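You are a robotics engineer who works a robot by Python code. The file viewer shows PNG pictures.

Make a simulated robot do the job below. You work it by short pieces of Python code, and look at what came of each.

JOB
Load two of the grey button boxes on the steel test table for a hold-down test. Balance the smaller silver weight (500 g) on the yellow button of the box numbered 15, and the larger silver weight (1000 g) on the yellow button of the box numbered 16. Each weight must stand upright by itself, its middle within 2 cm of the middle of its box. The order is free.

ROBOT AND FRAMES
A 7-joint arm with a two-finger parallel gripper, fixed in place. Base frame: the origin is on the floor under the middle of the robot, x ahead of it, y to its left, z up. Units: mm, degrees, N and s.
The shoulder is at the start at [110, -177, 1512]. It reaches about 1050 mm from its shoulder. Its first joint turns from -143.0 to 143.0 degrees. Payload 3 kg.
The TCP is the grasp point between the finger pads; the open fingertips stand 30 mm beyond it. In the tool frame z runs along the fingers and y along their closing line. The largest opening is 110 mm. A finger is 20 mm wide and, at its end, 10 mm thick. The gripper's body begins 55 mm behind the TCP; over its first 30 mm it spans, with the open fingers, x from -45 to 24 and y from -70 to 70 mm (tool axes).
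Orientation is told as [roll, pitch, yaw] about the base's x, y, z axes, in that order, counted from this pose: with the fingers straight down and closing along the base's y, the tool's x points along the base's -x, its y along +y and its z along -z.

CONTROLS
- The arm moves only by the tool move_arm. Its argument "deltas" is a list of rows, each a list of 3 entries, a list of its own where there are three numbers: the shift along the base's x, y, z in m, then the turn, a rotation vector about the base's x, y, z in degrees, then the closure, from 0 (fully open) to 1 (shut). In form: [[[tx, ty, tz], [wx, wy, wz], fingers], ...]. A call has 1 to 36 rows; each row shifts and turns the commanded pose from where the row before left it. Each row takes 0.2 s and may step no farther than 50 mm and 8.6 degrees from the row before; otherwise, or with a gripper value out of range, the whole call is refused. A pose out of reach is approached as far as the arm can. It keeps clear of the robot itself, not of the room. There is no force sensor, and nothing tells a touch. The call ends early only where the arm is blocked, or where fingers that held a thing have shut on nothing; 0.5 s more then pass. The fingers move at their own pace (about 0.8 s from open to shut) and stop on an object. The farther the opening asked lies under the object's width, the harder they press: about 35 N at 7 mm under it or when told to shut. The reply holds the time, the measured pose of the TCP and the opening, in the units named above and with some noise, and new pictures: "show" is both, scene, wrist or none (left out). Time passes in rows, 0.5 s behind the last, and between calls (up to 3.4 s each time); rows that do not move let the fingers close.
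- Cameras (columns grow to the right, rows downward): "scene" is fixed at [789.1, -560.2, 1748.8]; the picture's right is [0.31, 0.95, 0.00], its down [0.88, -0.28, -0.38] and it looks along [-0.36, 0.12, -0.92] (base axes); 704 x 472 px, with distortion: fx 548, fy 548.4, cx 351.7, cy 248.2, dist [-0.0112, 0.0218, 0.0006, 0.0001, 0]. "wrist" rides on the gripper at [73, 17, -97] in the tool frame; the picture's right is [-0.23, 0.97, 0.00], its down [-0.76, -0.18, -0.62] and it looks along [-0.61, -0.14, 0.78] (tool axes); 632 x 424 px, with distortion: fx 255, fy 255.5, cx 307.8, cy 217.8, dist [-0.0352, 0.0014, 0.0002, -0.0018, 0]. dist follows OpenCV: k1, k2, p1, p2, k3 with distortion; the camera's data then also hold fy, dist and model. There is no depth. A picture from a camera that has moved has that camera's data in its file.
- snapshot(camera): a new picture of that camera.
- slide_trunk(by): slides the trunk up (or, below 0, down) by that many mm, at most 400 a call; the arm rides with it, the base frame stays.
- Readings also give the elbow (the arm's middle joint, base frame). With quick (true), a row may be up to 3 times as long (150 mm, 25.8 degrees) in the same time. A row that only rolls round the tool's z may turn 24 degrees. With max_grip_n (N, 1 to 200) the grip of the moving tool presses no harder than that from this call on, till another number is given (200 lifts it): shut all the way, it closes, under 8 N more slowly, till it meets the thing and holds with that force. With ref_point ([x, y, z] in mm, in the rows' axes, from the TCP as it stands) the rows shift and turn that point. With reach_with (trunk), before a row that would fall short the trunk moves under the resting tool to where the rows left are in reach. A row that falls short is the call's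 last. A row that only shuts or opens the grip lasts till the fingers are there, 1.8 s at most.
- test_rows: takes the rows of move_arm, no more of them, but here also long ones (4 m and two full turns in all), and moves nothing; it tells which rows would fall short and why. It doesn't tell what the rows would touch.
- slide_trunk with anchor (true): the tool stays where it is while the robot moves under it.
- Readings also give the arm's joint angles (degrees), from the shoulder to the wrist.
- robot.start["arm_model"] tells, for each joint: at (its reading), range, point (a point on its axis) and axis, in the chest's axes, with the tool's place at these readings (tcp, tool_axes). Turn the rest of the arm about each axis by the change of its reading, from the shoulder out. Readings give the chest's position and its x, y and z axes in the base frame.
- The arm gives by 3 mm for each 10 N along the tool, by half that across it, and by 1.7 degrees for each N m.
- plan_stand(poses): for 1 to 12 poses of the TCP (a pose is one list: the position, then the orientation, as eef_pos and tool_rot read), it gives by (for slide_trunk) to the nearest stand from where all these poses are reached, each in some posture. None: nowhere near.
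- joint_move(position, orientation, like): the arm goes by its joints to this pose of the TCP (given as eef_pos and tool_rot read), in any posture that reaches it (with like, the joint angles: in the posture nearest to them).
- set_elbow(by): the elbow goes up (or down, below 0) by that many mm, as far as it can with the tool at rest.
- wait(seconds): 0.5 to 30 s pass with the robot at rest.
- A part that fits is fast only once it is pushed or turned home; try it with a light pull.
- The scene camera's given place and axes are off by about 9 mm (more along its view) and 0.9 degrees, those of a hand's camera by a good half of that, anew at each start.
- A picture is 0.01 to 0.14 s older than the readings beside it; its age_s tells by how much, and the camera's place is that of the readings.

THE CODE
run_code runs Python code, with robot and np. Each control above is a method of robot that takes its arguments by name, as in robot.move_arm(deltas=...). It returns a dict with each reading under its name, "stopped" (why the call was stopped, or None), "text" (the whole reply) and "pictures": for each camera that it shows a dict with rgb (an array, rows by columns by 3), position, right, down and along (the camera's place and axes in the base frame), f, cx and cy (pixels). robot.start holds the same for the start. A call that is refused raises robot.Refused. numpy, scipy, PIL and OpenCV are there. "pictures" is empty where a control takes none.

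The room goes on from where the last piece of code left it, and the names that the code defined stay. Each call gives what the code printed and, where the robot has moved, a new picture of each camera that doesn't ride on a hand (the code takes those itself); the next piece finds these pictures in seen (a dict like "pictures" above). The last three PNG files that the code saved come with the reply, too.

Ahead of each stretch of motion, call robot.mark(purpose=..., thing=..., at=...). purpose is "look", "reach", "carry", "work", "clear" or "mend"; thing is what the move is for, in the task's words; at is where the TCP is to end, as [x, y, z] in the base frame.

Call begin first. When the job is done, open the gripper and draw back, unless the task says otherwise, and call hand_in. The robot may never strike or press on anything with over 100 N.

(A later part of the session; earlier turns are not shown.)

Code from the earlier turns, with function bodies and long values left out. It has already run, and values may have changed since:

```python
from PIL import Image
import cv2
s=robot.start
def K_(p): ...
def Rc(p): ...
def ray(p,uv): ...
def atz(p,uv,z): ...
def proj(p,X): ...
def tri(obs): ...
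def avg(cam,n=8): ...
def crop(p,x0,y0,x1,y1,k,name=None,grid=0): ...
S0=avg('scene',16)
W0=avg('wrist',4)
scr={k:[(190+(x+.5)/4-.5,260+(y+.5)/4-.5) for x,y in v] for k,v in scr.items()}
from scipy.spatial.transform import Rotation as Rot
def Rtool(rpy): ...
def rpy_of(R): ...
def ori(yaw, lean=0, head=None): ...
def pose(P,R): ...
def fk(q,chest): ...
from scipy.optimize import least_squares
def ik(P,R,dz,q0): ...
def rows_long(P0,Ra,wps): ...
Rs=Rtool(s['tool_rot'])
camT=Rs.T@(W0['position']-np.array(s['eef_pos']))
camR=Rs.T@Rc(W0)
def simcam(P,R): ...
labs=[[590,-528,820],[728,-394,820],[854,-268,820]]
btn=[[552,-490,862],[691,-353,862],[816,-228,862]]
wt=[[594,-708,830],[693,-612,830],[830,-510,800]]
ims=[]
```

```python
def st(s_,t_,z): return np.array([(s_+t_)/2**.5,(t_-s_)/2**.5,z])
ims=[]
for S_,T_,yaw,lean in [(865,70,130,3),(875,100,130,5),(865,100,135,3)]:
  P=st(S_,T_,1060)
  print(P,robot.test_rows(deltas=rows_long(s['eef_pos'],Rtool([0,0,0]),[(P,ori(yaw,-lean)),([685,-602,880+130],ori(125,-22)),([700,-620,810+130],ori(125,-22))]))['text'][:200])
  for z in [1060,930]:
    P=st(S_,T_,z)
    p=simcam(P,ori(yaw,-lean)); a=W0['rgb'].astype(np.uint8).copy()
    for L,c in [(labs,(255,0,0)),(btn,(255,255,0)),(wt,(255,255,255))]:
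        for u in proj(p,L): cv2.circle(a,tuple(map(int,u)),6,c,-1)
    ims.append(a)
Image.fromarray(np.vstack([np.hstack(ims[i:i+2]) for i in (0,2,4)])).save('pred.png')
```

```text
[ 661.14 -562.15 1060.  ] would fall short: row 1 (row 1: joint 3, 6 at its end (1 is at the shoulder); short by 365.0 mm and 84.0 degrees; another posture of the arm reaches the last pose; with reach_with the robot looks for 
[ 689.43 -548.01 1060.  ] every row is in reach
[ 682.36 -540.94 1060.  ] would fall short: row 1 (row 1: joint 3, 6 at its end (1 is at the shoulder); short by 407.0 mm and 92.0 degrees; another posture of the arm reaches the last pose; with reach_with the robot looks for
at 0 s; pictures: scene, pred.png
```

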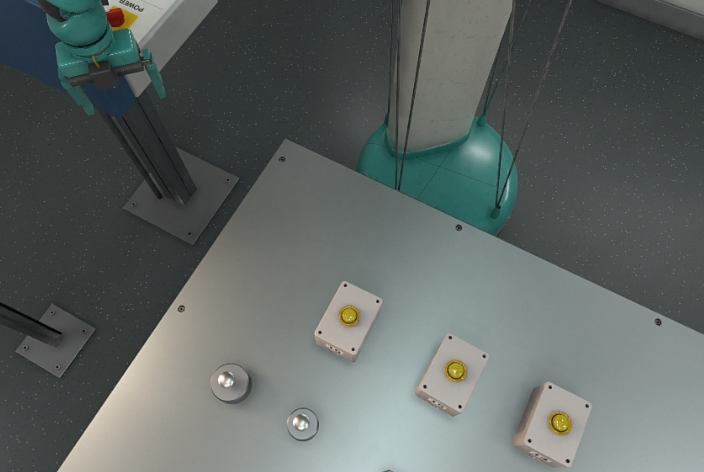

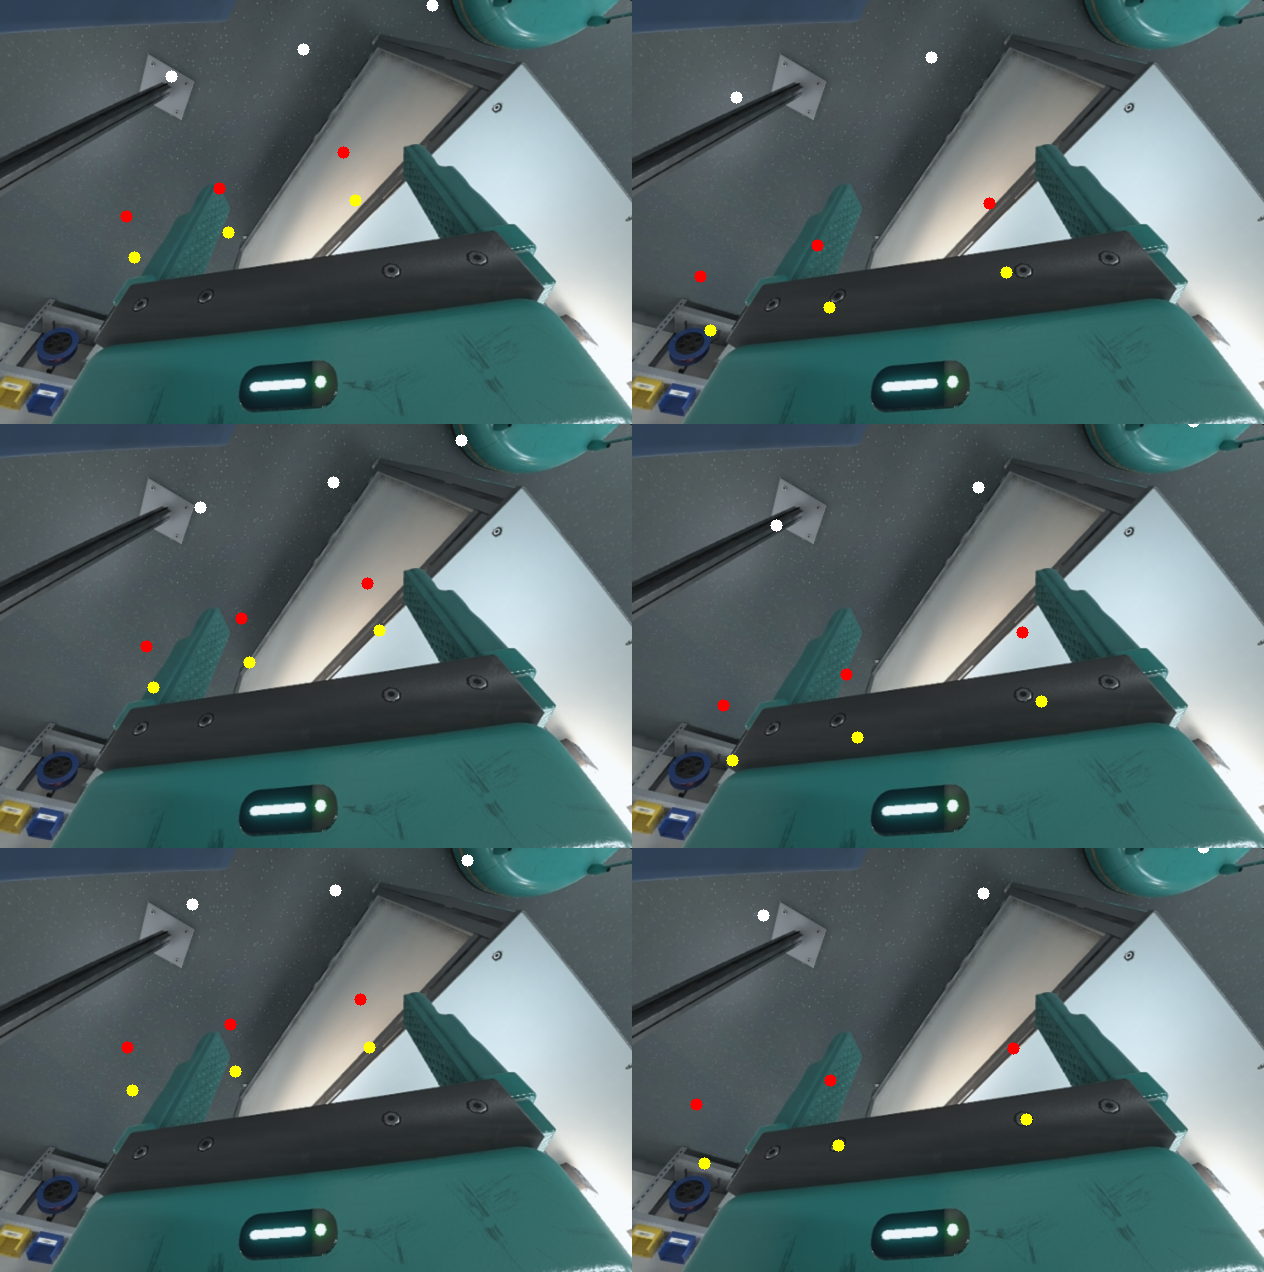

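```python
cur={'P':np.array(s['eef_pos'],float),'R':Rtool(s['tool_rot']),'g':0.}
def ease(n,a=0.3):
    u=np.linspace(0,1,2001); v=np.minimum(1,np.minimum(u,1-u)/a); c=np.cumsum(v); c/=c[-1]
    return np.interp(np.arange(1,n+1)/n,u,c)
def bez(C,u):
    C=[np.array(c,float) for c in C]
    while len(C)>1: C=[a*(1-u)+b*u for a,b in zip(C[:-1],C[1:])]
    return C[0]
def plan(ctrl,R1=None,n=10,g=None,a=0.3):
    R1=cur['R'] if R1 is None else R1; g=cur['g'] if g is None else g
    rv=Rot.from_matrix(R1@cur['R'].T).as_rotvec(degrees=True)
    uu=np.linspace(0,1,400); pts=np.array([bez([cur['P']]+list(ctrl),u) for u in uu])
    L=np.r_[0,np.cumsum(np.linalg.norm(np.diff(pts,axis=0),axis=1))]+1e-9*uu
    rows=[];Pp=cur['P'];ep=0
    for e in ease(n,a):
        P=np.array([np.interp(e*L[-1],L,pts[:,i]) for i in range(3)])
        rows.append([list(map(float,(P-Pp)/1000)),list(map(float,rv*(e-ep))),float(g)]);Pp=P;ep=e
    return rows
def brief(r): print({k:r.get(k) for k in ['stopped','clock','eef_pos','tool_rot','width','joint angles','elbow','chest position']})
def run(rows,**kw):
    r=robot.move_arm(deltas=rows,**kw)
    for d,w_,g in rows:
        cur['P']=cur['P']+np.array(d)*1000; cur['R']=Rot.from_rotvec(w_,degrees=True).as_matrix()@cur['R']; cur['g']=g
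    brief(r); print('cmd',cur['P'],rpy_of(cur['R'])); return r
P1=st(875,116,1055)
rows=plan([[470,-760,1025],P1],ori(130,-5),n=22)
print(max(np.linalg.norm(r[0]) for r in rows),max(np.linalg.norm(r[1]) for r in rows))
t=robot.test_rows(deltas=rows)['text'];print(t)
if t.startswith('every'):
    robot.mark(purpose='reach',thing='smaller silver weight (500 g)',at=list(map(float,P1)))
    r=run(rows); print(r['text'])
    W1=avg('wrist',10); S1=avg('scene',4)
    crop(W1,0,0,632,424,2,'w.png',20)
```

```text
0.04073266363424903 8.451346568472847
every row is in reach
{'stopped': None, 'clock': 5.5, 'eef_pos': [699.9, -534.6, 1054.5], 'tool_rot': [-0.1, 5.0, 129.9], 'width': 110.1, 'joint angles': [12.8, 24.4, 12.6, 8.8, 6.4, -34.9, -164.9], 'elbow': [506.0, -392.3, 1275.5], 'chest position': [3.4, -3.4, 1426.1]}
cmd [ 700.74 -536.69 1055.  ] [  0.   5. 130.]
clock: 5.5
eef_pos: [699.9, -534.6, 1054.5]
tool_rot: [-0.1, 5.0, 129.9]
width: 110.1
joint angles: [12.8, 24.4, 12.6, 8.8, 6.4, -34.9, -164.9]
elbow: [506.0, -392.3, 1275.5]
joints allow a turn about the tool's z of: [340.0, -10.0]
trunk travel left (down, up): [-819.0, 71.0]
chest position: [3.4, -3.4, 1426.1]
chest axes: [[1.0, 0.0, -0.0021], [0.0, 1.0, 0.0024], [0.0021, -0.0024, 1.0]]
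at 6 s; pictures: scene, w.png
```

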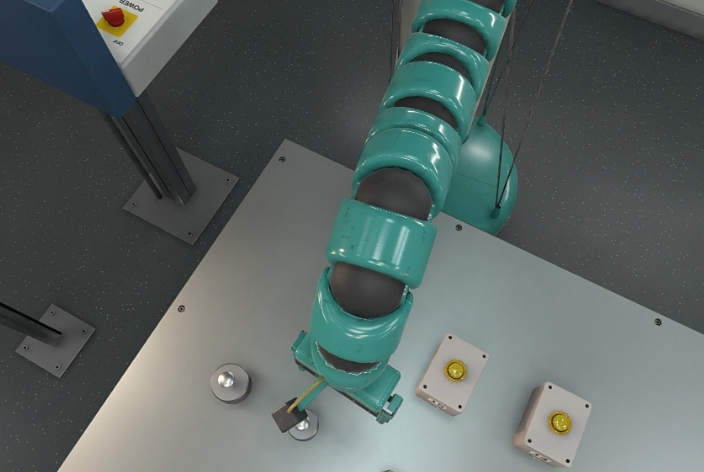

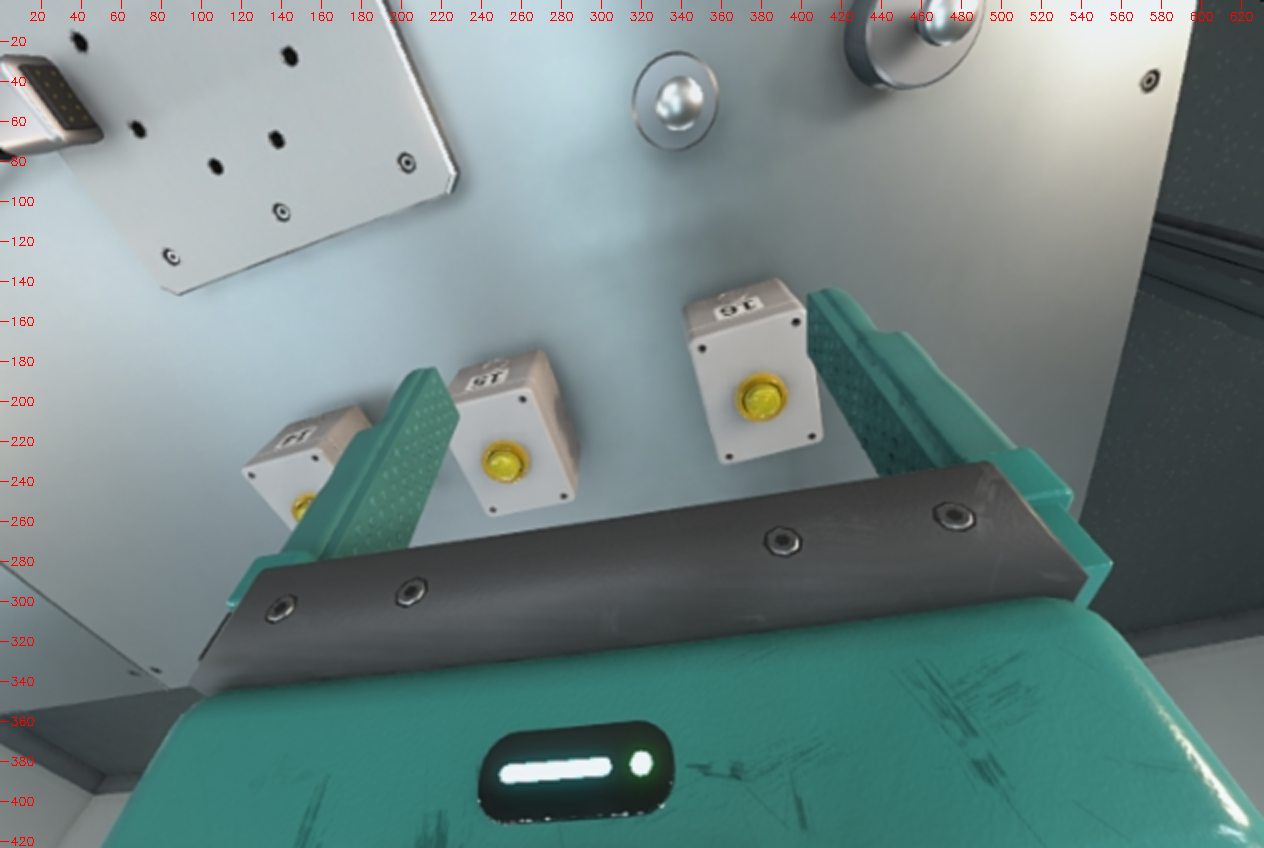

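```python
Image.fromarray(crop(W1,110,130,420,270,5)[::-1,::-1]).save('lab.png')
crop(W1,300,0,500,100,7,'wts.png',10)
def dark(p,uv,r=3):
    g=p['rgb'].astype(np.float32).mean(2); c=np.array(uv,float)
    for it in range(6):
        n=2*r+1; a=cv2.getRectSubPix(g,(n,n),(float(c[0]),float(c[1])))
        yy,xx=np.mgrid[-r:r+1,-r:r+1]; m=(xx**2+yy**2<=r*r+1)
        th=a[m].min()+0.6*(np.percentile(a[m],75)-a[m].min()); w_=np.clip(th-a,0,None)*m
        c=c+[(w_*xx).sum()/w_.sum(),(w_*yy).sum()/w_.sum()]
    return c
obs={}
for k in range(3):
    for i in range(4): obs[f'b{k}s{i}']={'S0':dark(S0,scr[k][i])}
for n,u in {'b0s0':(405.5,217.5),'b0s1':(364,227.7),'b0s2':(350.7,173.7),'b0s3':(397.5,160.5),'b1s0':(281.5,247.5),'b1s1':(246,254.5),'b1s3':(261,199),'b2s3':(157,228.5),'b2s2':(125.5,237.3)}.items(): obs[n]['W1']=dark(W1,u)
cams={'S0':S0,'W0':W0,'W1':W1}
for n,o in obs.items():
    if len(o)>1: print(n,tri([(cams[c],u) for c,u in o.items()]))
print('tscrew',tri([(S0,(181,308.3)),(W1,(574.7,39.5))]))
print('knobS',tri([(S0,(300.7,422)),(W1,(339.3,50.7))]))
print('btn0',tri([(S0,(348.9,315.6)),(W1,(380.5,198.2))]))
print('btn1',tri([(S0,(455.3,370.2)),(W1,(252.3,230.3))]))
print('lamp',[atz(W1,(40,60),z) for z in (800,900,1000,1050)])
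```

```text
b0s0 (array([ 495.57, -470.42,  827.49]), [8.8, 8.8])
b0s1 (array([ 545.71, -428.37,  838.54]), [9.2, 9.2])
b0s2 (array([ 613.21, -495.53,  842.29]), [9.0, 9.0])
b0s3 (array([ 558.14, -536.66,  812.5 ]), [8.4, 8.4])
b1s0 (array([ 646.09, -340.11,  853.73]), [8.4, 8.4])
b1s1 (array([ 691.68, -300.99,  856.01]), [7.7, 7.7])
b1s3 (array([ 707.84, -411.85,  864.51]), [7.2, 7.2])
b2s2 (array([ 874.06, -244.92,  858.14]), [5.1, 5.1])
b2s3 (array([ 830.25, -288.19,  859.44]), [5.2, 5.2])
tscrew (array([ 400.08, -785.92,  714.01]), [0.5, 0.5])
knobS (array([ 735.18, -590.42, 1247.54]), [1.0, 1.0])
btn0 (array([ 552.95, -481.8 ,  833.49]), [8.7, 8.7])
btn1 (array([ 699.52, -354.96,  860.92]), [7.8, 7.8])
lamp [array([1036.14, -432.88,  800.  ]), array([ 950.25, -478.01,  900.  ]), array([ 864.37, -523.13, 1000.  ]), array([ 821.43, -545.69, 1050.  ])]
at 6 s; pictures: lab.png, wts.png
```

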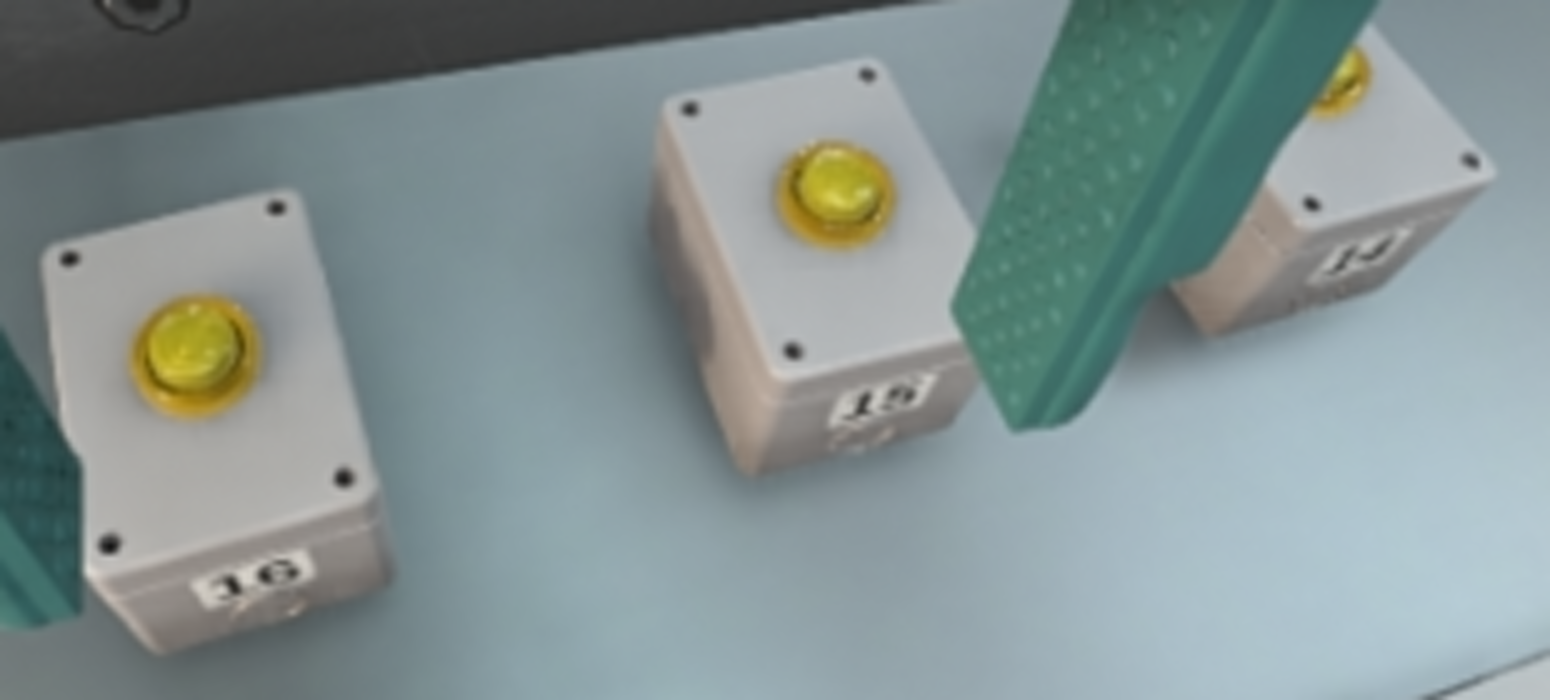

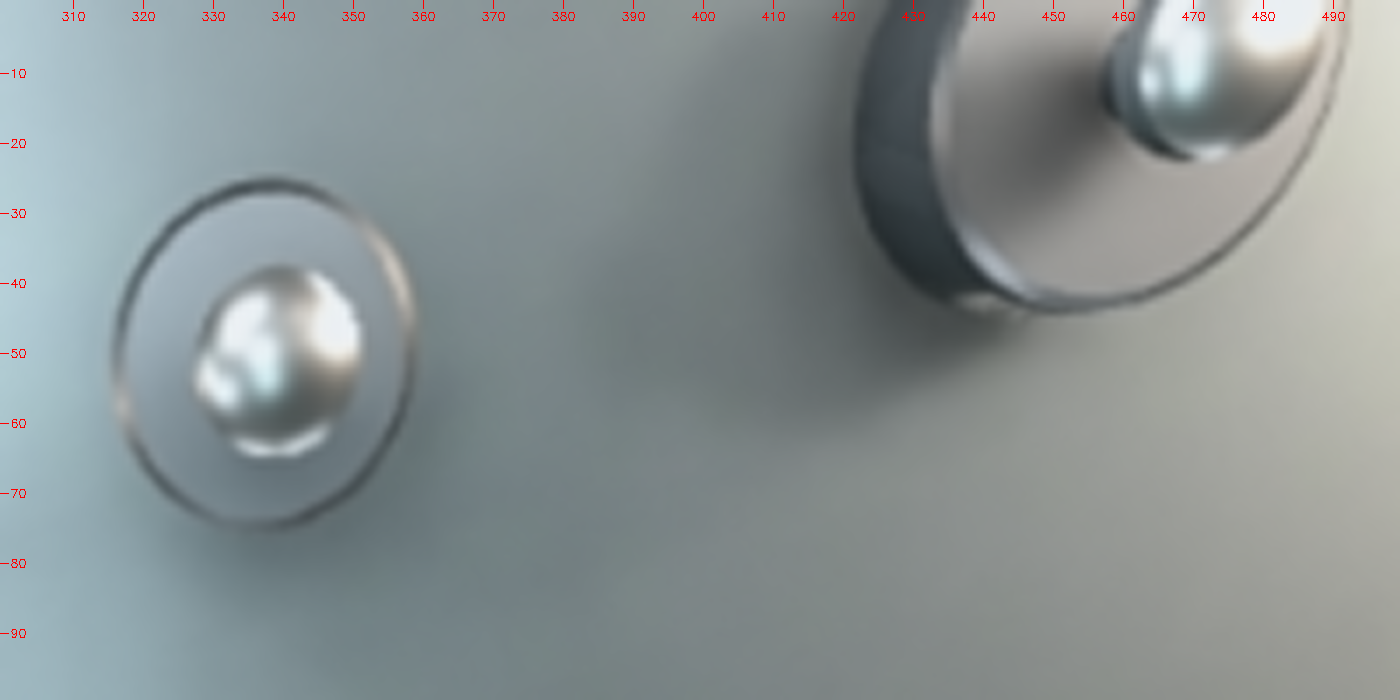

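```python
a=crop(W1,150,160,260,290,6,None,10); b=crop(W1,385,125,495,255,6,None,10)
tcam=dict(W0); tcam['position']=camT; tcam['right'],tcam['down'],tcam['along']=camR.T
for X in [[10,-55,30],[-10,-55,30],[10,55,30],[-10,55,30],[10,-55,0],[-10,-55,0],[10,55,0],[-10,55,0]]:
    u=proj(tcam,X)[0]; print(X,u)
    im,o=(a,(150,160)) if X[1]<0 else (b,(385,125))
    cv2.circle(im,tuple(((u-o+.5)*6).astype(int).tolist()),3,(255,0,0),-1)
Image.fromarray(np.hstack([a,b])).save('fing.png')
Image.fromarray(np.hstack([crop(S0,272,130,296,170,12,None,5),crop(S0,448,208,472,248,12,None,5),crop(S0,170,288,194,328,12,None,5),crop(W1,563,20,587,60,12,None,5)])).save('a.png')
Image.fromarray(np.hstack([crop(W0,485,55,535,120,12,None,5),crop(W0,602,185,632,250,12,None,5)])).save('b.png')
```

```text
[10, -55, 30] [209.79 186.51]
[-10, -55, 30] [224.31 213.24]
[10, 55, 30] [404.48 145.82]
[-10, 55, 30] [404.42 178.61]
[10, -55, 0] [191.39 219.07]
[-10, -55, 0] [210.07 247.51]
[10, 55, 0] [425.39 173.98]
[-10, 55, 0] [423.11 210.39]
at 6 s; pictures: fing.png, a.png, b.png
```

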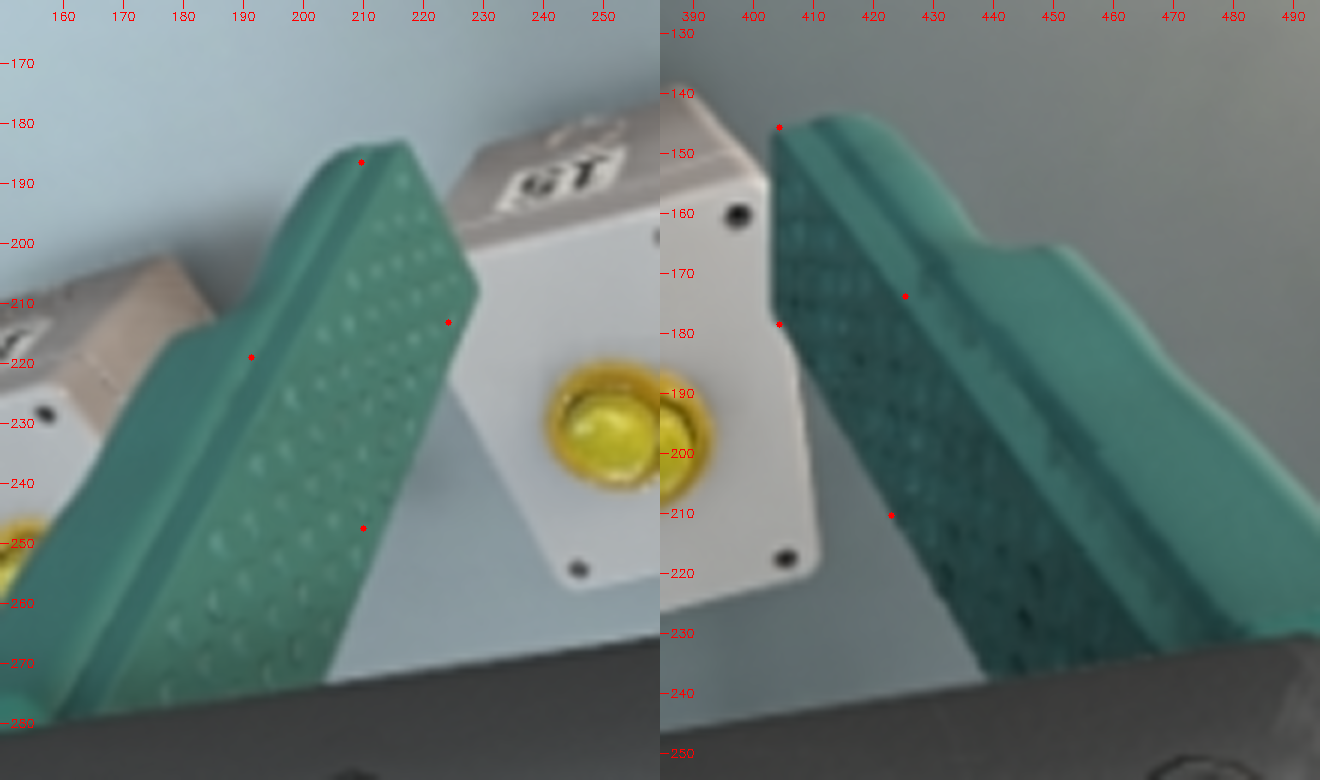

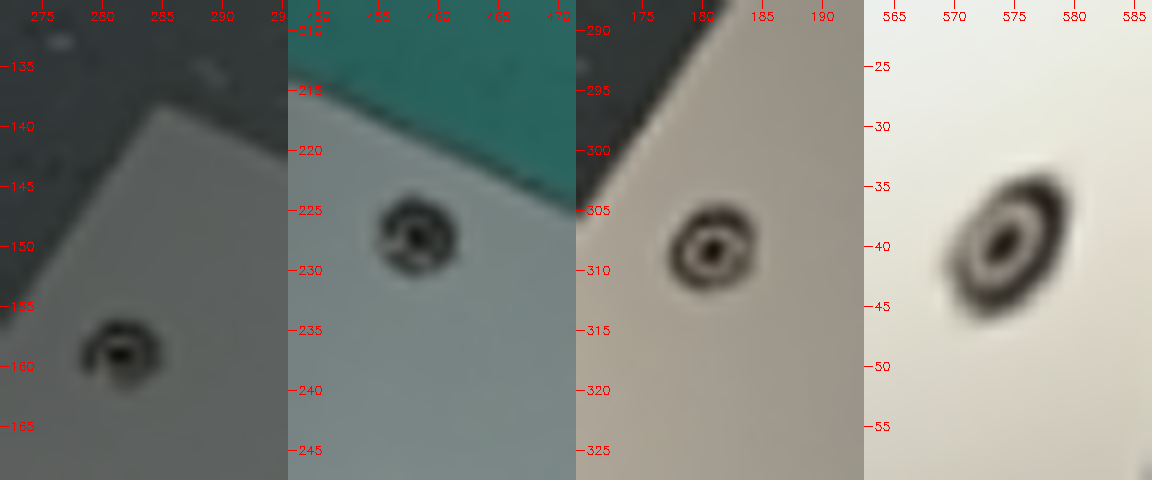

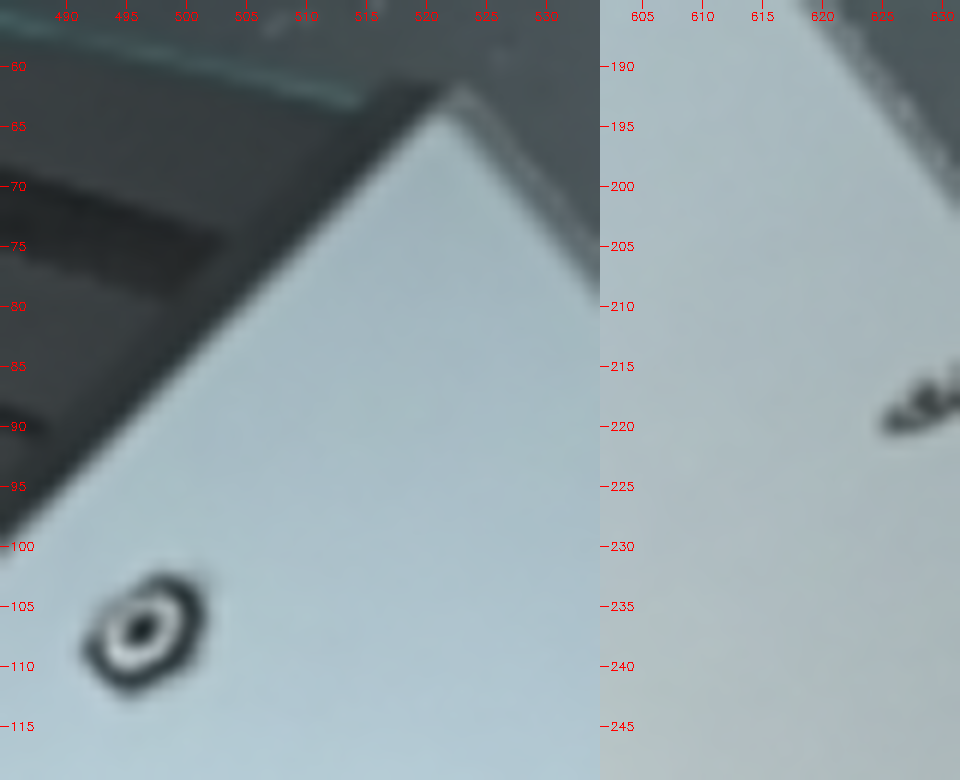

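```python
obs['t0']={'S0':(284.8,137.8),'W0':(521.2,63.3)}
obs['t1']={'S0':(281.6,159.2),'W0':(496.4,107.0)}
obs['t2']={'S0':(458.2,227.2),'W0':(628.8,218.0)}
obs['t3']={'S0':(180.9,308.3),'W1':(574.2,39.8)}
tips={(1,-1):(217,182.7),(-1,-1):(229.5,208),(1,1):(403,146),(-1,1):(403,177)}
def adj(p,d):
    q=dict(p); R=Rc(p); q['position']=np.array(p['position'])+R@d[:3]
    q['right'],q['down'],q['along']=(R@Rot.from_rotvec(d[3:6],degrees=True).as_matrix()).T; return q
def BA(verbose=True,tipw=1.0):
    names=[n for n in obs if not n.startswith('b')]; wc=[c for c in cams if c[0]=='W']
    x0=[0]*12+[790,860,46,31,9.5,55,30,800]+[552,-490,-45,691,-353,-47,816,-228,-45]+[0]*(6*len(wc))
    o1=len(x0)
    for n in names:
        c,u=list(obs[n].items())[-1]; x0+=list(atz(cams[c],u,790 if n[0] in 'tp' else 850))
    def unpack(x):
        C={c:adj(p,x[:6]) for c,p in cams.items() if c[0]=='S'}
        for i,c in enumerate(wc): C[c]=adj(adj(cams[c],x[29+6*i:35+6*i]),x[6:12])
        X={}
        for i,n in enumerate(names): X[n]=x[o1+3*i:o1+3*i+3]
        for k in range(3):
            cx,cy,h=x[20+3*k:23+3*k]; h=np.radians(h); ex=np.array([np.cos(h),np.sin(h),0]); ey=np.array([-np.sin(h),np.cos(h),0])
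            for i,(a,b) in enumerate([(-1,-1),(-1,1),(1,1),(1,-1)]): X[f'b{k}s{i}']=np.array([cx,cy,x[13]])+a*x[14]*ex+b*x[15]*ey
        return C,X
    def f(x,show=False):
        C,X=unpack(x); r=[x[:3]/[5,5,8],x[3:6]/.55,x[6:9]/[3,3,4],x[9:12]/.33,[(x[16]-9.5)/1,(x[17]-55)/.5,(x[18]-30)/.7]]
        for i in range(len(wc)): r+=[x[29+6*i:32+6*i]/.5,x[32+6*i:35+6*i]/.1]
        for c in C:
            ns=[n for n in obs if c in obs[n]]
            if not ns: continue
            e=proj(C[c],[X[n] for n in ns])-np.array([obs[n][c] for n in ns]); r.append(e.ravel()/.3)
            if show: print(c,{n:tuple(v.round(1).tolist()) for n,v in zip(ns,e)})
        for n in names:
            if n[0]=='t': r.append([(X[n][2]-x[12])/.5])
            elif n[0]=='p': r.append([(X[n][2]-x[19])/.5])
            else: r.append([(X[n][2]-850)/100])
        r.append([(x[19]-800)/50])
        e=proj(adj(tcam,x[6:12]),[[a*x[16],b*x[17],x[18]] for a,b in tips])-np.array(list(tips.values())); r.append(e.ravel()*tipw/.7)
        if show: print('tips',e.round(1).tolist())
        return np.concatenate(r)
    so=least_squares(f,np.array(x0,float),loss='soft_l1',f_scale=2); x=so.x
    sd=np.sqrt(np.diag(np.linalg.inv(so.jac.T@so.jac)))
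    if verbose: f(x,True)
    print('cost',so.cost,'scene',x[:6],'wrist',x[6:12],sd[6:12]);print('table,boxtop,..',x[12:20],sd[12:20]);print('boxes',x[20:29],sd[20:29])
    C,X=unpack(x)
    for i,n in enumerate(names):
        if n[0] not in 'tp': print(n,X[n],sd[o1+3*i:o1+3*i+3])
    return x,C,X
x,C,X=BA()
for z in (815,830,850): print(z,atz(C['W1'],(337.3,50.3),z),atz(C['S0'],(302,423.6),z),atz(C['S0'],(229,381.8),z))
```

```text
S0 {'b0s0': (0.0, 0.0), 'b0s1': (0.1, 0.1), 'b0s2': (0.0, -0.0), 'b0s3': (-0.1, 0.1), 'b1s0': (-0.0, 0.1), 'b1s1': (0.2, -0.1), 'b1s2': (-0.1, 0.0), 'b1s3': (0.1, -0.0), 'b2s0': (-0.0, -0.1), 'b2s1': (0.1, 0.0), 'b2s2': (-0.2, -0.1), 'b2s3': (0.1, -0.0), 't0': (-0.0, 0.1), 't1': (-0.1, -0.1), 't2': (0.0, 0.1), 't3': (-0.0, -0.1)}
W0 {'t0': (0.0, -0.0), 't1': (0.1, 0.1), 't2': (0.0, -0.1)}
W1 {'b0s0': (0.1, -0.0), 'b0s1': (0.0, -0.1), 'b0s2': (-0.1, 0.1), 'b0s3': (0.1, 0.2), 'b1s0': (0.1, -0.1), 'b1s1': (-0.0, 0.1), 'b1s3': (0.1, -0.1), 'b2s2': (0.1, -0.0), 'b2s3': (-0.2, -0.0), 't3': (-0.0, -0.1)}
tips [[-0.2, 0.1], [0.0, 0.3], [0.0, 0.1], [-0.3, -0.2]]
cost 11.42669983469348 scene [ 6.18  3.93 -4.3  -0.62  0.11 -0.77] wrist [-2.61  3.87 -6.44  0.52  0.43 -0.66] [0.5  0.74 1.47 0.21 0.15 0.14]
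table,boxtop,.. [773.3  846.09  46.34  31.28   9.75  55.01  30.26 800.  ] [ 2.22  2.77  0.29  0.22  0.24  0.46  0.71 50.  ]
boxes [ 568.08 -484.81  -44.26  706.19 -345.91  -47.03  830.38 -217.92  -45.  ] [1.26 0.86 0.24 1.22 1.6  0.25 1.75 2.46 0.27]
815 [ 709.52 -608.11  815.  ] [ 709.59 -607.56  815.  ] [ 609.18 -706.95  815.  ]
830 [ 710.46 -607.49  830.  ] [ 710.97 -606.73  830.  ] [ 612.17 -704.53  830.  ]
850 [ 711.71 -606.66  850.  ] [ 712.82 -605.63  850.  ] [ 616.16 -701.31  850.  ]
at 6 s; pictures: none, as the robot has not moved
```

```python
for dz in [120,140,160]:
  for yS,yL,lean in [(125,115,20),(125,115,23),(120,110,23)]:
    U=np.array([0,0,dz]);RS=ori(yS,-lean);RL=ori(yL,-lean)
    w_=[(np.array(P)+U,R) for P,R in [([700,-595,875],RS),([707,-604,803],RS),([705,-602,920],RS),([702,-340,935],RS),([702,-340,885],RS),([690,-330,965],RS),([600,-690,930],RL),([607,-704,803],RL),([605,-700,920],RL),([564,-478,935],RL),([564,-478,885],RL),([550,-470,1000],RL)]]
    print(dz,yS,yL,lean,robot.test_rows(deltas=rows_long(cur['P'],cur['R'],w_))['text'][:160])
```

```text
120 125 115 20 would fall short: row 12 (row 12: joint 3, 6 at its end (1 is at the shoulder); short by 50.0 mm and 0.0 degrees; another posture of the arm reaches the last po
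120 125 115 23 would fall short: row 12 (row 12: joint 3, 6 at its end (1 is at the shoulder); short by 41.0 mm and 1.0 degrees; another posture of the arm reaches the last po
120 120 110 23 would fall short: row 12 (row 12: joint 6, 7 at its end (1 is at the shoulder); short by 38.0 mm and 0.0 degrees; another posture of the arm reaches the last po
140 125 115 20 would fall short: row 10, 11, 12 (row 10: joint 3, 7 at its end (1 is at the shoulder); short by 57.0 mm and 0.0 degrees; another posture of the arm reaches the
140 125 115 23 would fall short: row 10, 12 (row 10: joint 6, 7 at its end (1 is at the shoulder); short by 46.0 mm and 0.0 degrees; another posture of the arm reaches the las
140 120 110 23 would fall short: row 12 (row 12: joint 6, 7 at its end (1 is at the shoulder); short by 54.0 mm and 0.0 degrees; another posture of the arm reaches the last po
160 125 115 20 would fall short: row 10, 11, 12 (row 10: joint 3, 7 at its end (1 is at the shoulder); short by 69.0 mm and 0.0 degrees; another posture of the arm reaches the
160 125 115 23 would fall short: row 10, 11, 12 (row 10: joint 3, 7 at its end (1 is at the shoulder); short by 80.0 mm and 0.0 degrees; another posture of the arm reaches the
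160 120 110 23 would fall short: row 12 (row 12: joint 6, 7 at its end (1 is at the shoulder); short by 69.0 mm and 0.0 degrees; another posture of the arm reaches the last po
at 6 s; pictures: scene
```

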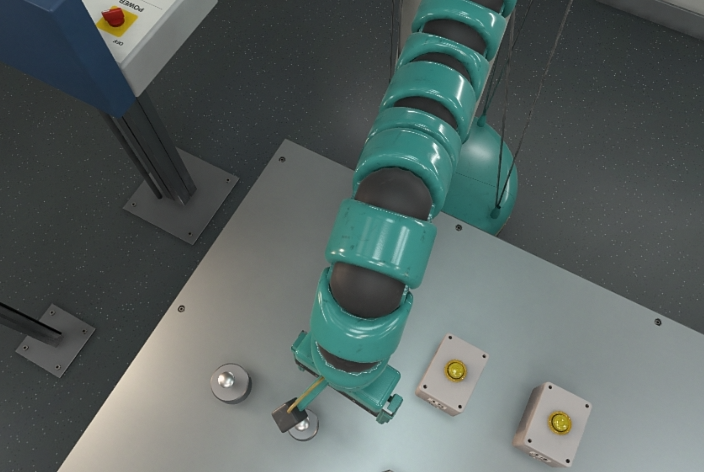

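```python
robot.mark(purpose='reach',thing='smaller silver weight (500 g)',at=list(map(float,cur['P']-[0,0,120])))
r=robot.slide_trunk(by=-120); brief(r); cur['P']=cur['P']-[0,0,120]
W2=avg('wrist',10); cams['W2']=W2
crop(W2,0,0,632,424,2,'w.png',20);
```

```text
{'stopped': None, 'clock': 7.5, 'eef_pos': [700.5, -533.8, 936.2], 'tool_rot': [-0.2, 5.0, 129.8], 'width': 110.1, 'joint angles': [11.0, 24.8, 13.8, 8.0, 6.5, -34.4, -165.6], 'elbow': [508.8, -389.4, 1164.2], 'chest position': [1.8, -2.6, 1306.2]}
at 8 s; pictures: scene, w.png
```

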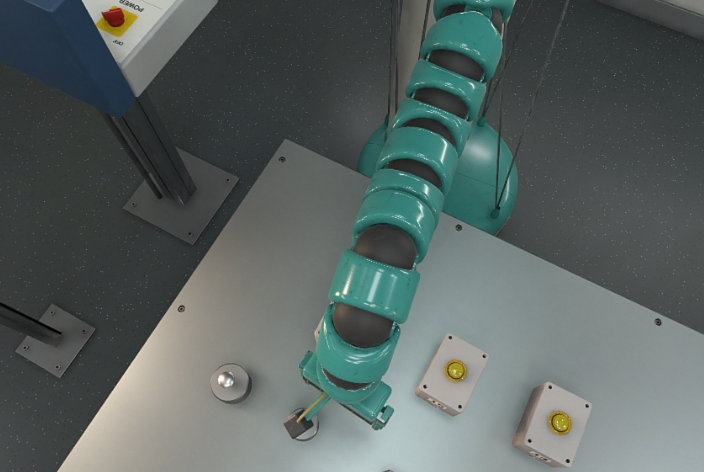

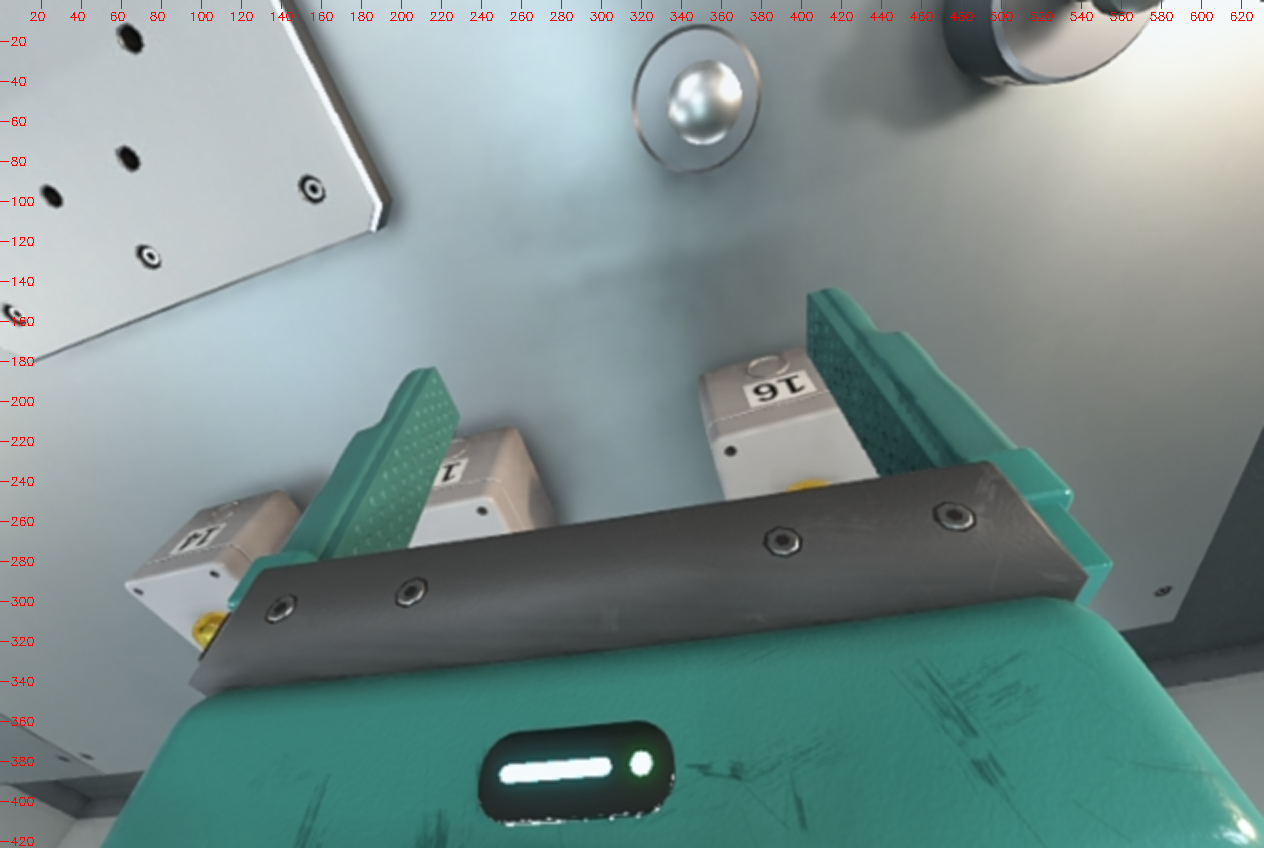

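```python
for n,u in {'b0s2':(365,225),'b1s3':(241,255),'b2s3':(107,286.7),'b2s2':(69,295.5)}.items(): obs[n]['W2']=dark(W2,u,4)
obs['t1']['W2']=dark(W2,(581,295),4)
obs['p0']={'W1':dark(W1,(138,69),6),'W2':dark(W2,(63.5,78.5),8)}
obs['p1']={'W1':dark(W1,(107.5,82.5),6),'W2':dark(W2,(25.5,97.5),8)}
obs['p2']={'W1':dark(W1,(144.5,27.5),7),'W2':dark(W2,(65,19),10)}
x,C,X=BA()
def circ(c,r,z,n=90):
    a=np.linspace(0,2*np.pi,n,endpoint=False); return np.c_[c[0]+r*np.cos(a),c[1]+r*np.sin(a),np.full(n,z)]
def over(p,box,k,curves):
    a=crop(p,*box,k,None,10)
    for cv_,col in curves:
        for u in proj(p,cv_): cv2.circle(a,tuple(((u-box[:2]+.5)*k).astype(int).tolist()),1,col,-1)
    return a
def edgepts(p,c,r,z,dr=3,n=72,sign=-1):
    g=p['rgb'].astype(np.float32).mean(2); rs=np.arange(r-dr,r+dr,.05); U=np.array([proj(p,circ(c,q,z,n)) for q in rs]).astype(np.float32)
    v=cv2.remap(g,U[...,0],U[...,1],cv2.INTER_CUBIC); i=np.argmin(v,0); ok=(i>5)&(i<len(rs)-6)&((np.minimum(v[0],v[-1])-v.min(0))>12)
    return U[i,np.arange(n)][ok]
E={c:edgepts(C[c],(709.3,-608),25,805,4) for c in ['S0','W1','W2']}
for z in (795,800,805,810,815):
    out=[]
    for c,e in E.items():
        P=np.array([atz(C[c],u,z)[:2] for u in e]); so=least_squares(lambda q:np.linalg.norm(P-q[:2],axis=1)-q[2],[709,-608,25],loss='soft_l1',f_scale=.3); out.append((c,len(e),so.x))
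    print(z,out)
Image.fromarray(np.hstack([crop(W2,300,0,400,100,7,None,10),crop(W2,460,0,590,100,7,None,10)])).save('a.png')
b0=x[20:22];b1=x[23:25];zt=x[13]
def bc(b): return [(circ(b,19,zt),(255,0,0)),(circ(b,12,zt+10,40),(0,0,255))]
Image.fromarray(np.hstack([over(C['W1'],(360,178,400,218),14,bc(b0)),over(C['W1'],(232,210,272,250),14,bc(b1)),over(C['W2'],(85,295,125,335),14,bc(x[26:28]))])).save('b.png')
```

```text
S0 {'b0s0': (0.1, 0.0), 'b0s1': (0.0, 0.1), 'b0s2': (-0.0, -0.0), 'b0s3': (-0.1, 0.1), 'b1s0': (-0.0, 0.1), 'b1s1': (0.2, -0.1), 'b1s2': (-0.1, 0.0), 'b1s3': (0.1, -0.0), 'b2s0': (-0.1, -0.0), 'b2s1': (0.1, -0.0), 'b2s2': (-0.1, -0.1), 'b2s3': (0.1, 0.0), 't0': (-0.0, 0.1), 't1': (-0.1, -0.2), 't2': (-0.0, 0.1), 't3': (0.1, -0.1)}
W0 {'t0': (0.0, -0.0), 't1': (0.0, 0.1), 't2': (0.1, -0.1)}
W1 {'b0s0': (0.1, -0.0), 'b0s1': (0.0, -0.1), 'b0s2': (-0.1, 0.1), 'b0s3': (0.0, 0.2), 'b1s0': (0.0, -0.1), 'b1s1': (-0.0, 0.1), 'b1s3': (0.0, -0.1), 'b2s2': (0.2, 0.0), 'b2s3': (-0.2, -0.0), 't3': (-0.0, -0.0), 'p0': (0.1, 0.0), 'p1': (0.0, 0.0), 'p2': (-0.1, -0.1)}
W2 {'b0s2': (0.0, -0.0), 'b1s3': (0.0, -0.0), 'b2s2': (-0.2, -0.1), 'b2s3': (0.1, 0.1), 't1': (-0.1, -0.0), 'p0': (-0.0, 0.0), 'p1': (-0.0, 0.0), 'p2': (0.1, 0.0)}
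tips [[-0.2, 0.1], [-0.0, 0.4], [0.0, 0.1], [-0.3, -0.2]]
cost 12.8373037978357 scene [ 6.5   5.47 -4.11 -0.52  0.08 -0.8 ] wrist [-2.5   3.94 -6.35  0.55  0.4  -0.65] [0.44 0.67 1.44 0.17 0.13 0.13]
table,boxtop,.. [774.   846.28  46.31  31.25   9.74  54.99  30.24 793.18] [2.   1.8  0.2  0.15 0.24 0.45 0.71 2.71]
boxes [ 568.06 -484.88  -44.22  706.02 -346.02  -47.    830.01 -218.1   -44.9 ] [0.87 0.7  0.23 0.91 1.16 0.23 1.3  1.72 0.24]
795 [('S0', 63, array([ 708.07, -608.08,   25.67])), ('W1', 54, array([ 707.64, -608.03,   25.64])), ('W2', 54, array([ 707.73, -608.27,   25.94]))]
800 [('S0', 63, array([ 708.54, -607.81,   25.54])), ('W1', 54, array([ 707.96, -607.84,   25.29])), ('W2', 54, array([ 708.2 , -607.99,   25.42]))]
805 [('S0', 63, array([ 709.  , -607.53,   25.4 ])), ('W1', 54, array([ 708.28, -607.64,   24.95])), ('W2', 54, array([ 708.66, -607.7 ,   24.91]))]
810 [('S0', 63, array([ 709.47, -607.26,   25.27])), ('W1', 54, array([ 708.6 , -607.45,   24.6 ])), ('W2', 54, array([ 709.13, -607.42,   24.39]))]
815 [('S0', 63, array([ 709.94, -606.99,   25.13])), ('W1', 54, array([ 708.92, -607.25,   24.25])), ('W2', 54, array([ 709.59, -607.14,   23.87]))]
at 8 s; pictures: a.png, b.png
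```

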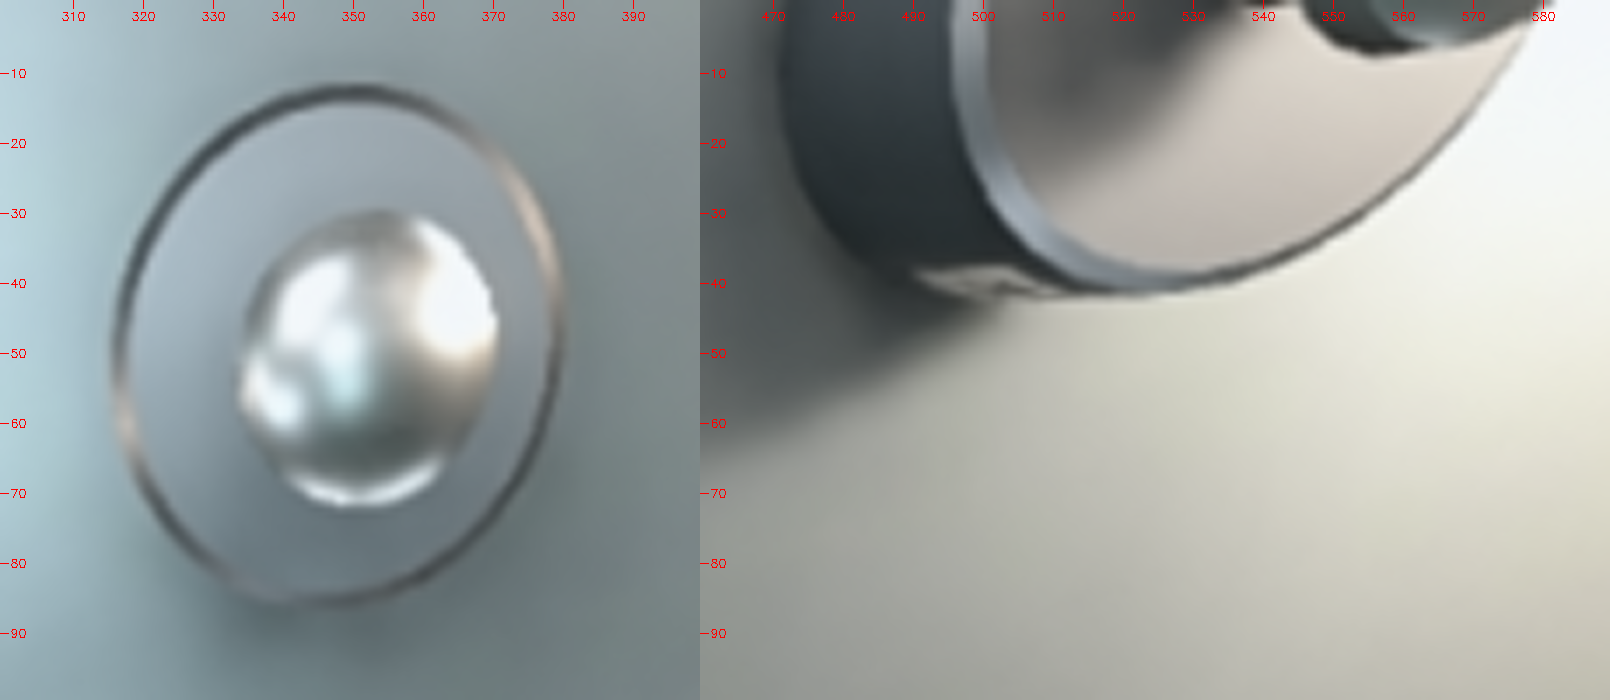

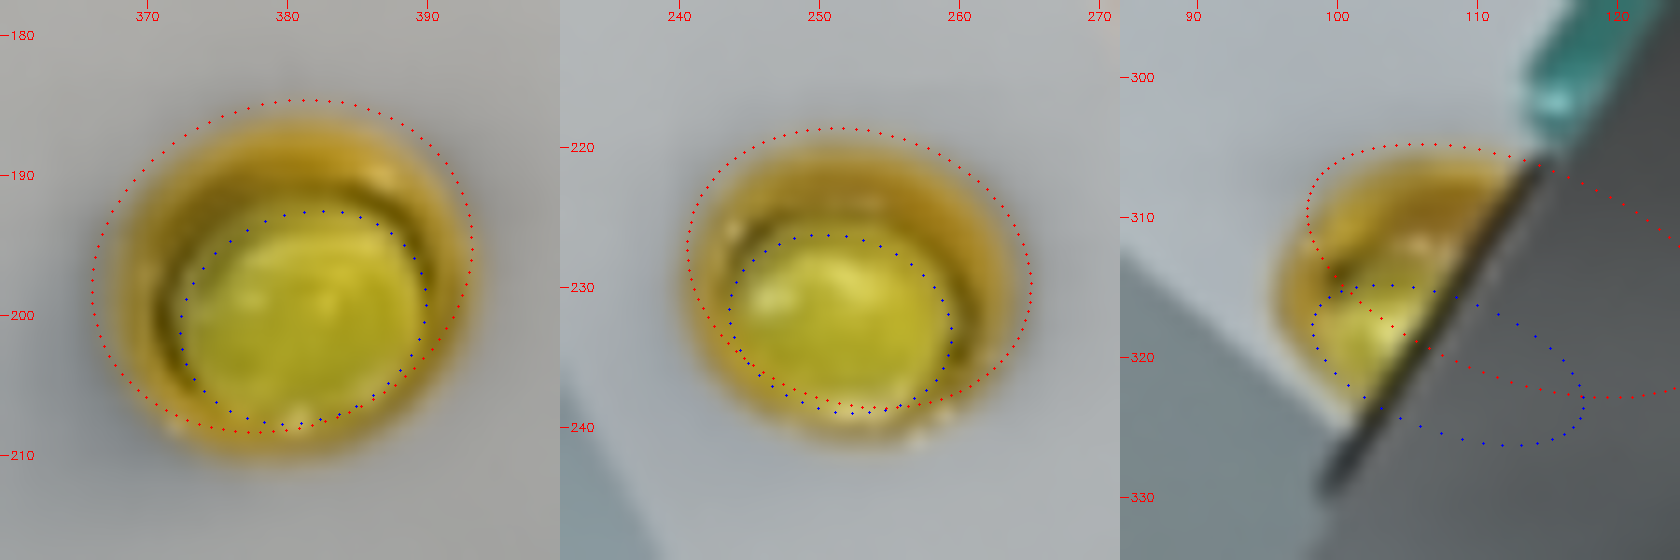

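```python
RS=ori(122,-22); dS=RS[:,2]
cS=np.array([708.5,-607.7,793.]); GS=cS-dS*18.3; print(GS)
Pp=GS-dS*25+[0,0,30]
rows=plan([[Pp[0]-4,Pp[1]+10,910],Pp],RS,n=8,g=0.24)
t=robot.test_rows(deltas=rows+rows_long(Pp,RS,[(GS,RS)]))['text'];print(t)
if t.startswith('every'):
    robot.mark(purpose='reach',thing='smaller silver weight (500 g)',at=list(map(float,GS)))
    r=run(rows)
    W3=avg('wrist',10); cams['W3']=W3; p=adj(W3,x[6:12])
    Image.fromarray(over(p,(0,0,632,424),2,[(circ(cS,25,803),(255,0,0)),(circ([608.5,-707],31,814),(255,0,0))])).save('w.png')
```

```text
[ 704.87 -601.89  809.97]
every row is in reach
{'stopped': None, 'clock': 9.6, 'eef_pos': [699.7, -591.0, 864.5], 'tool_rot': [-0.1, 22.1, 122.0], 'width': 84.1, 'joint angles': [10.4, 20.2, 14.9, 9.6, 5.7, -27.1, -156.3], 'elbow': [471.0, -386.3, 1083.7], 'chest position': [1.6, -2.8, 1306.1]}
cmd [ 699.9  -593.94  863.15] [ -0.  22. 122.]
at 10 s; pictures: scene, w.png
```

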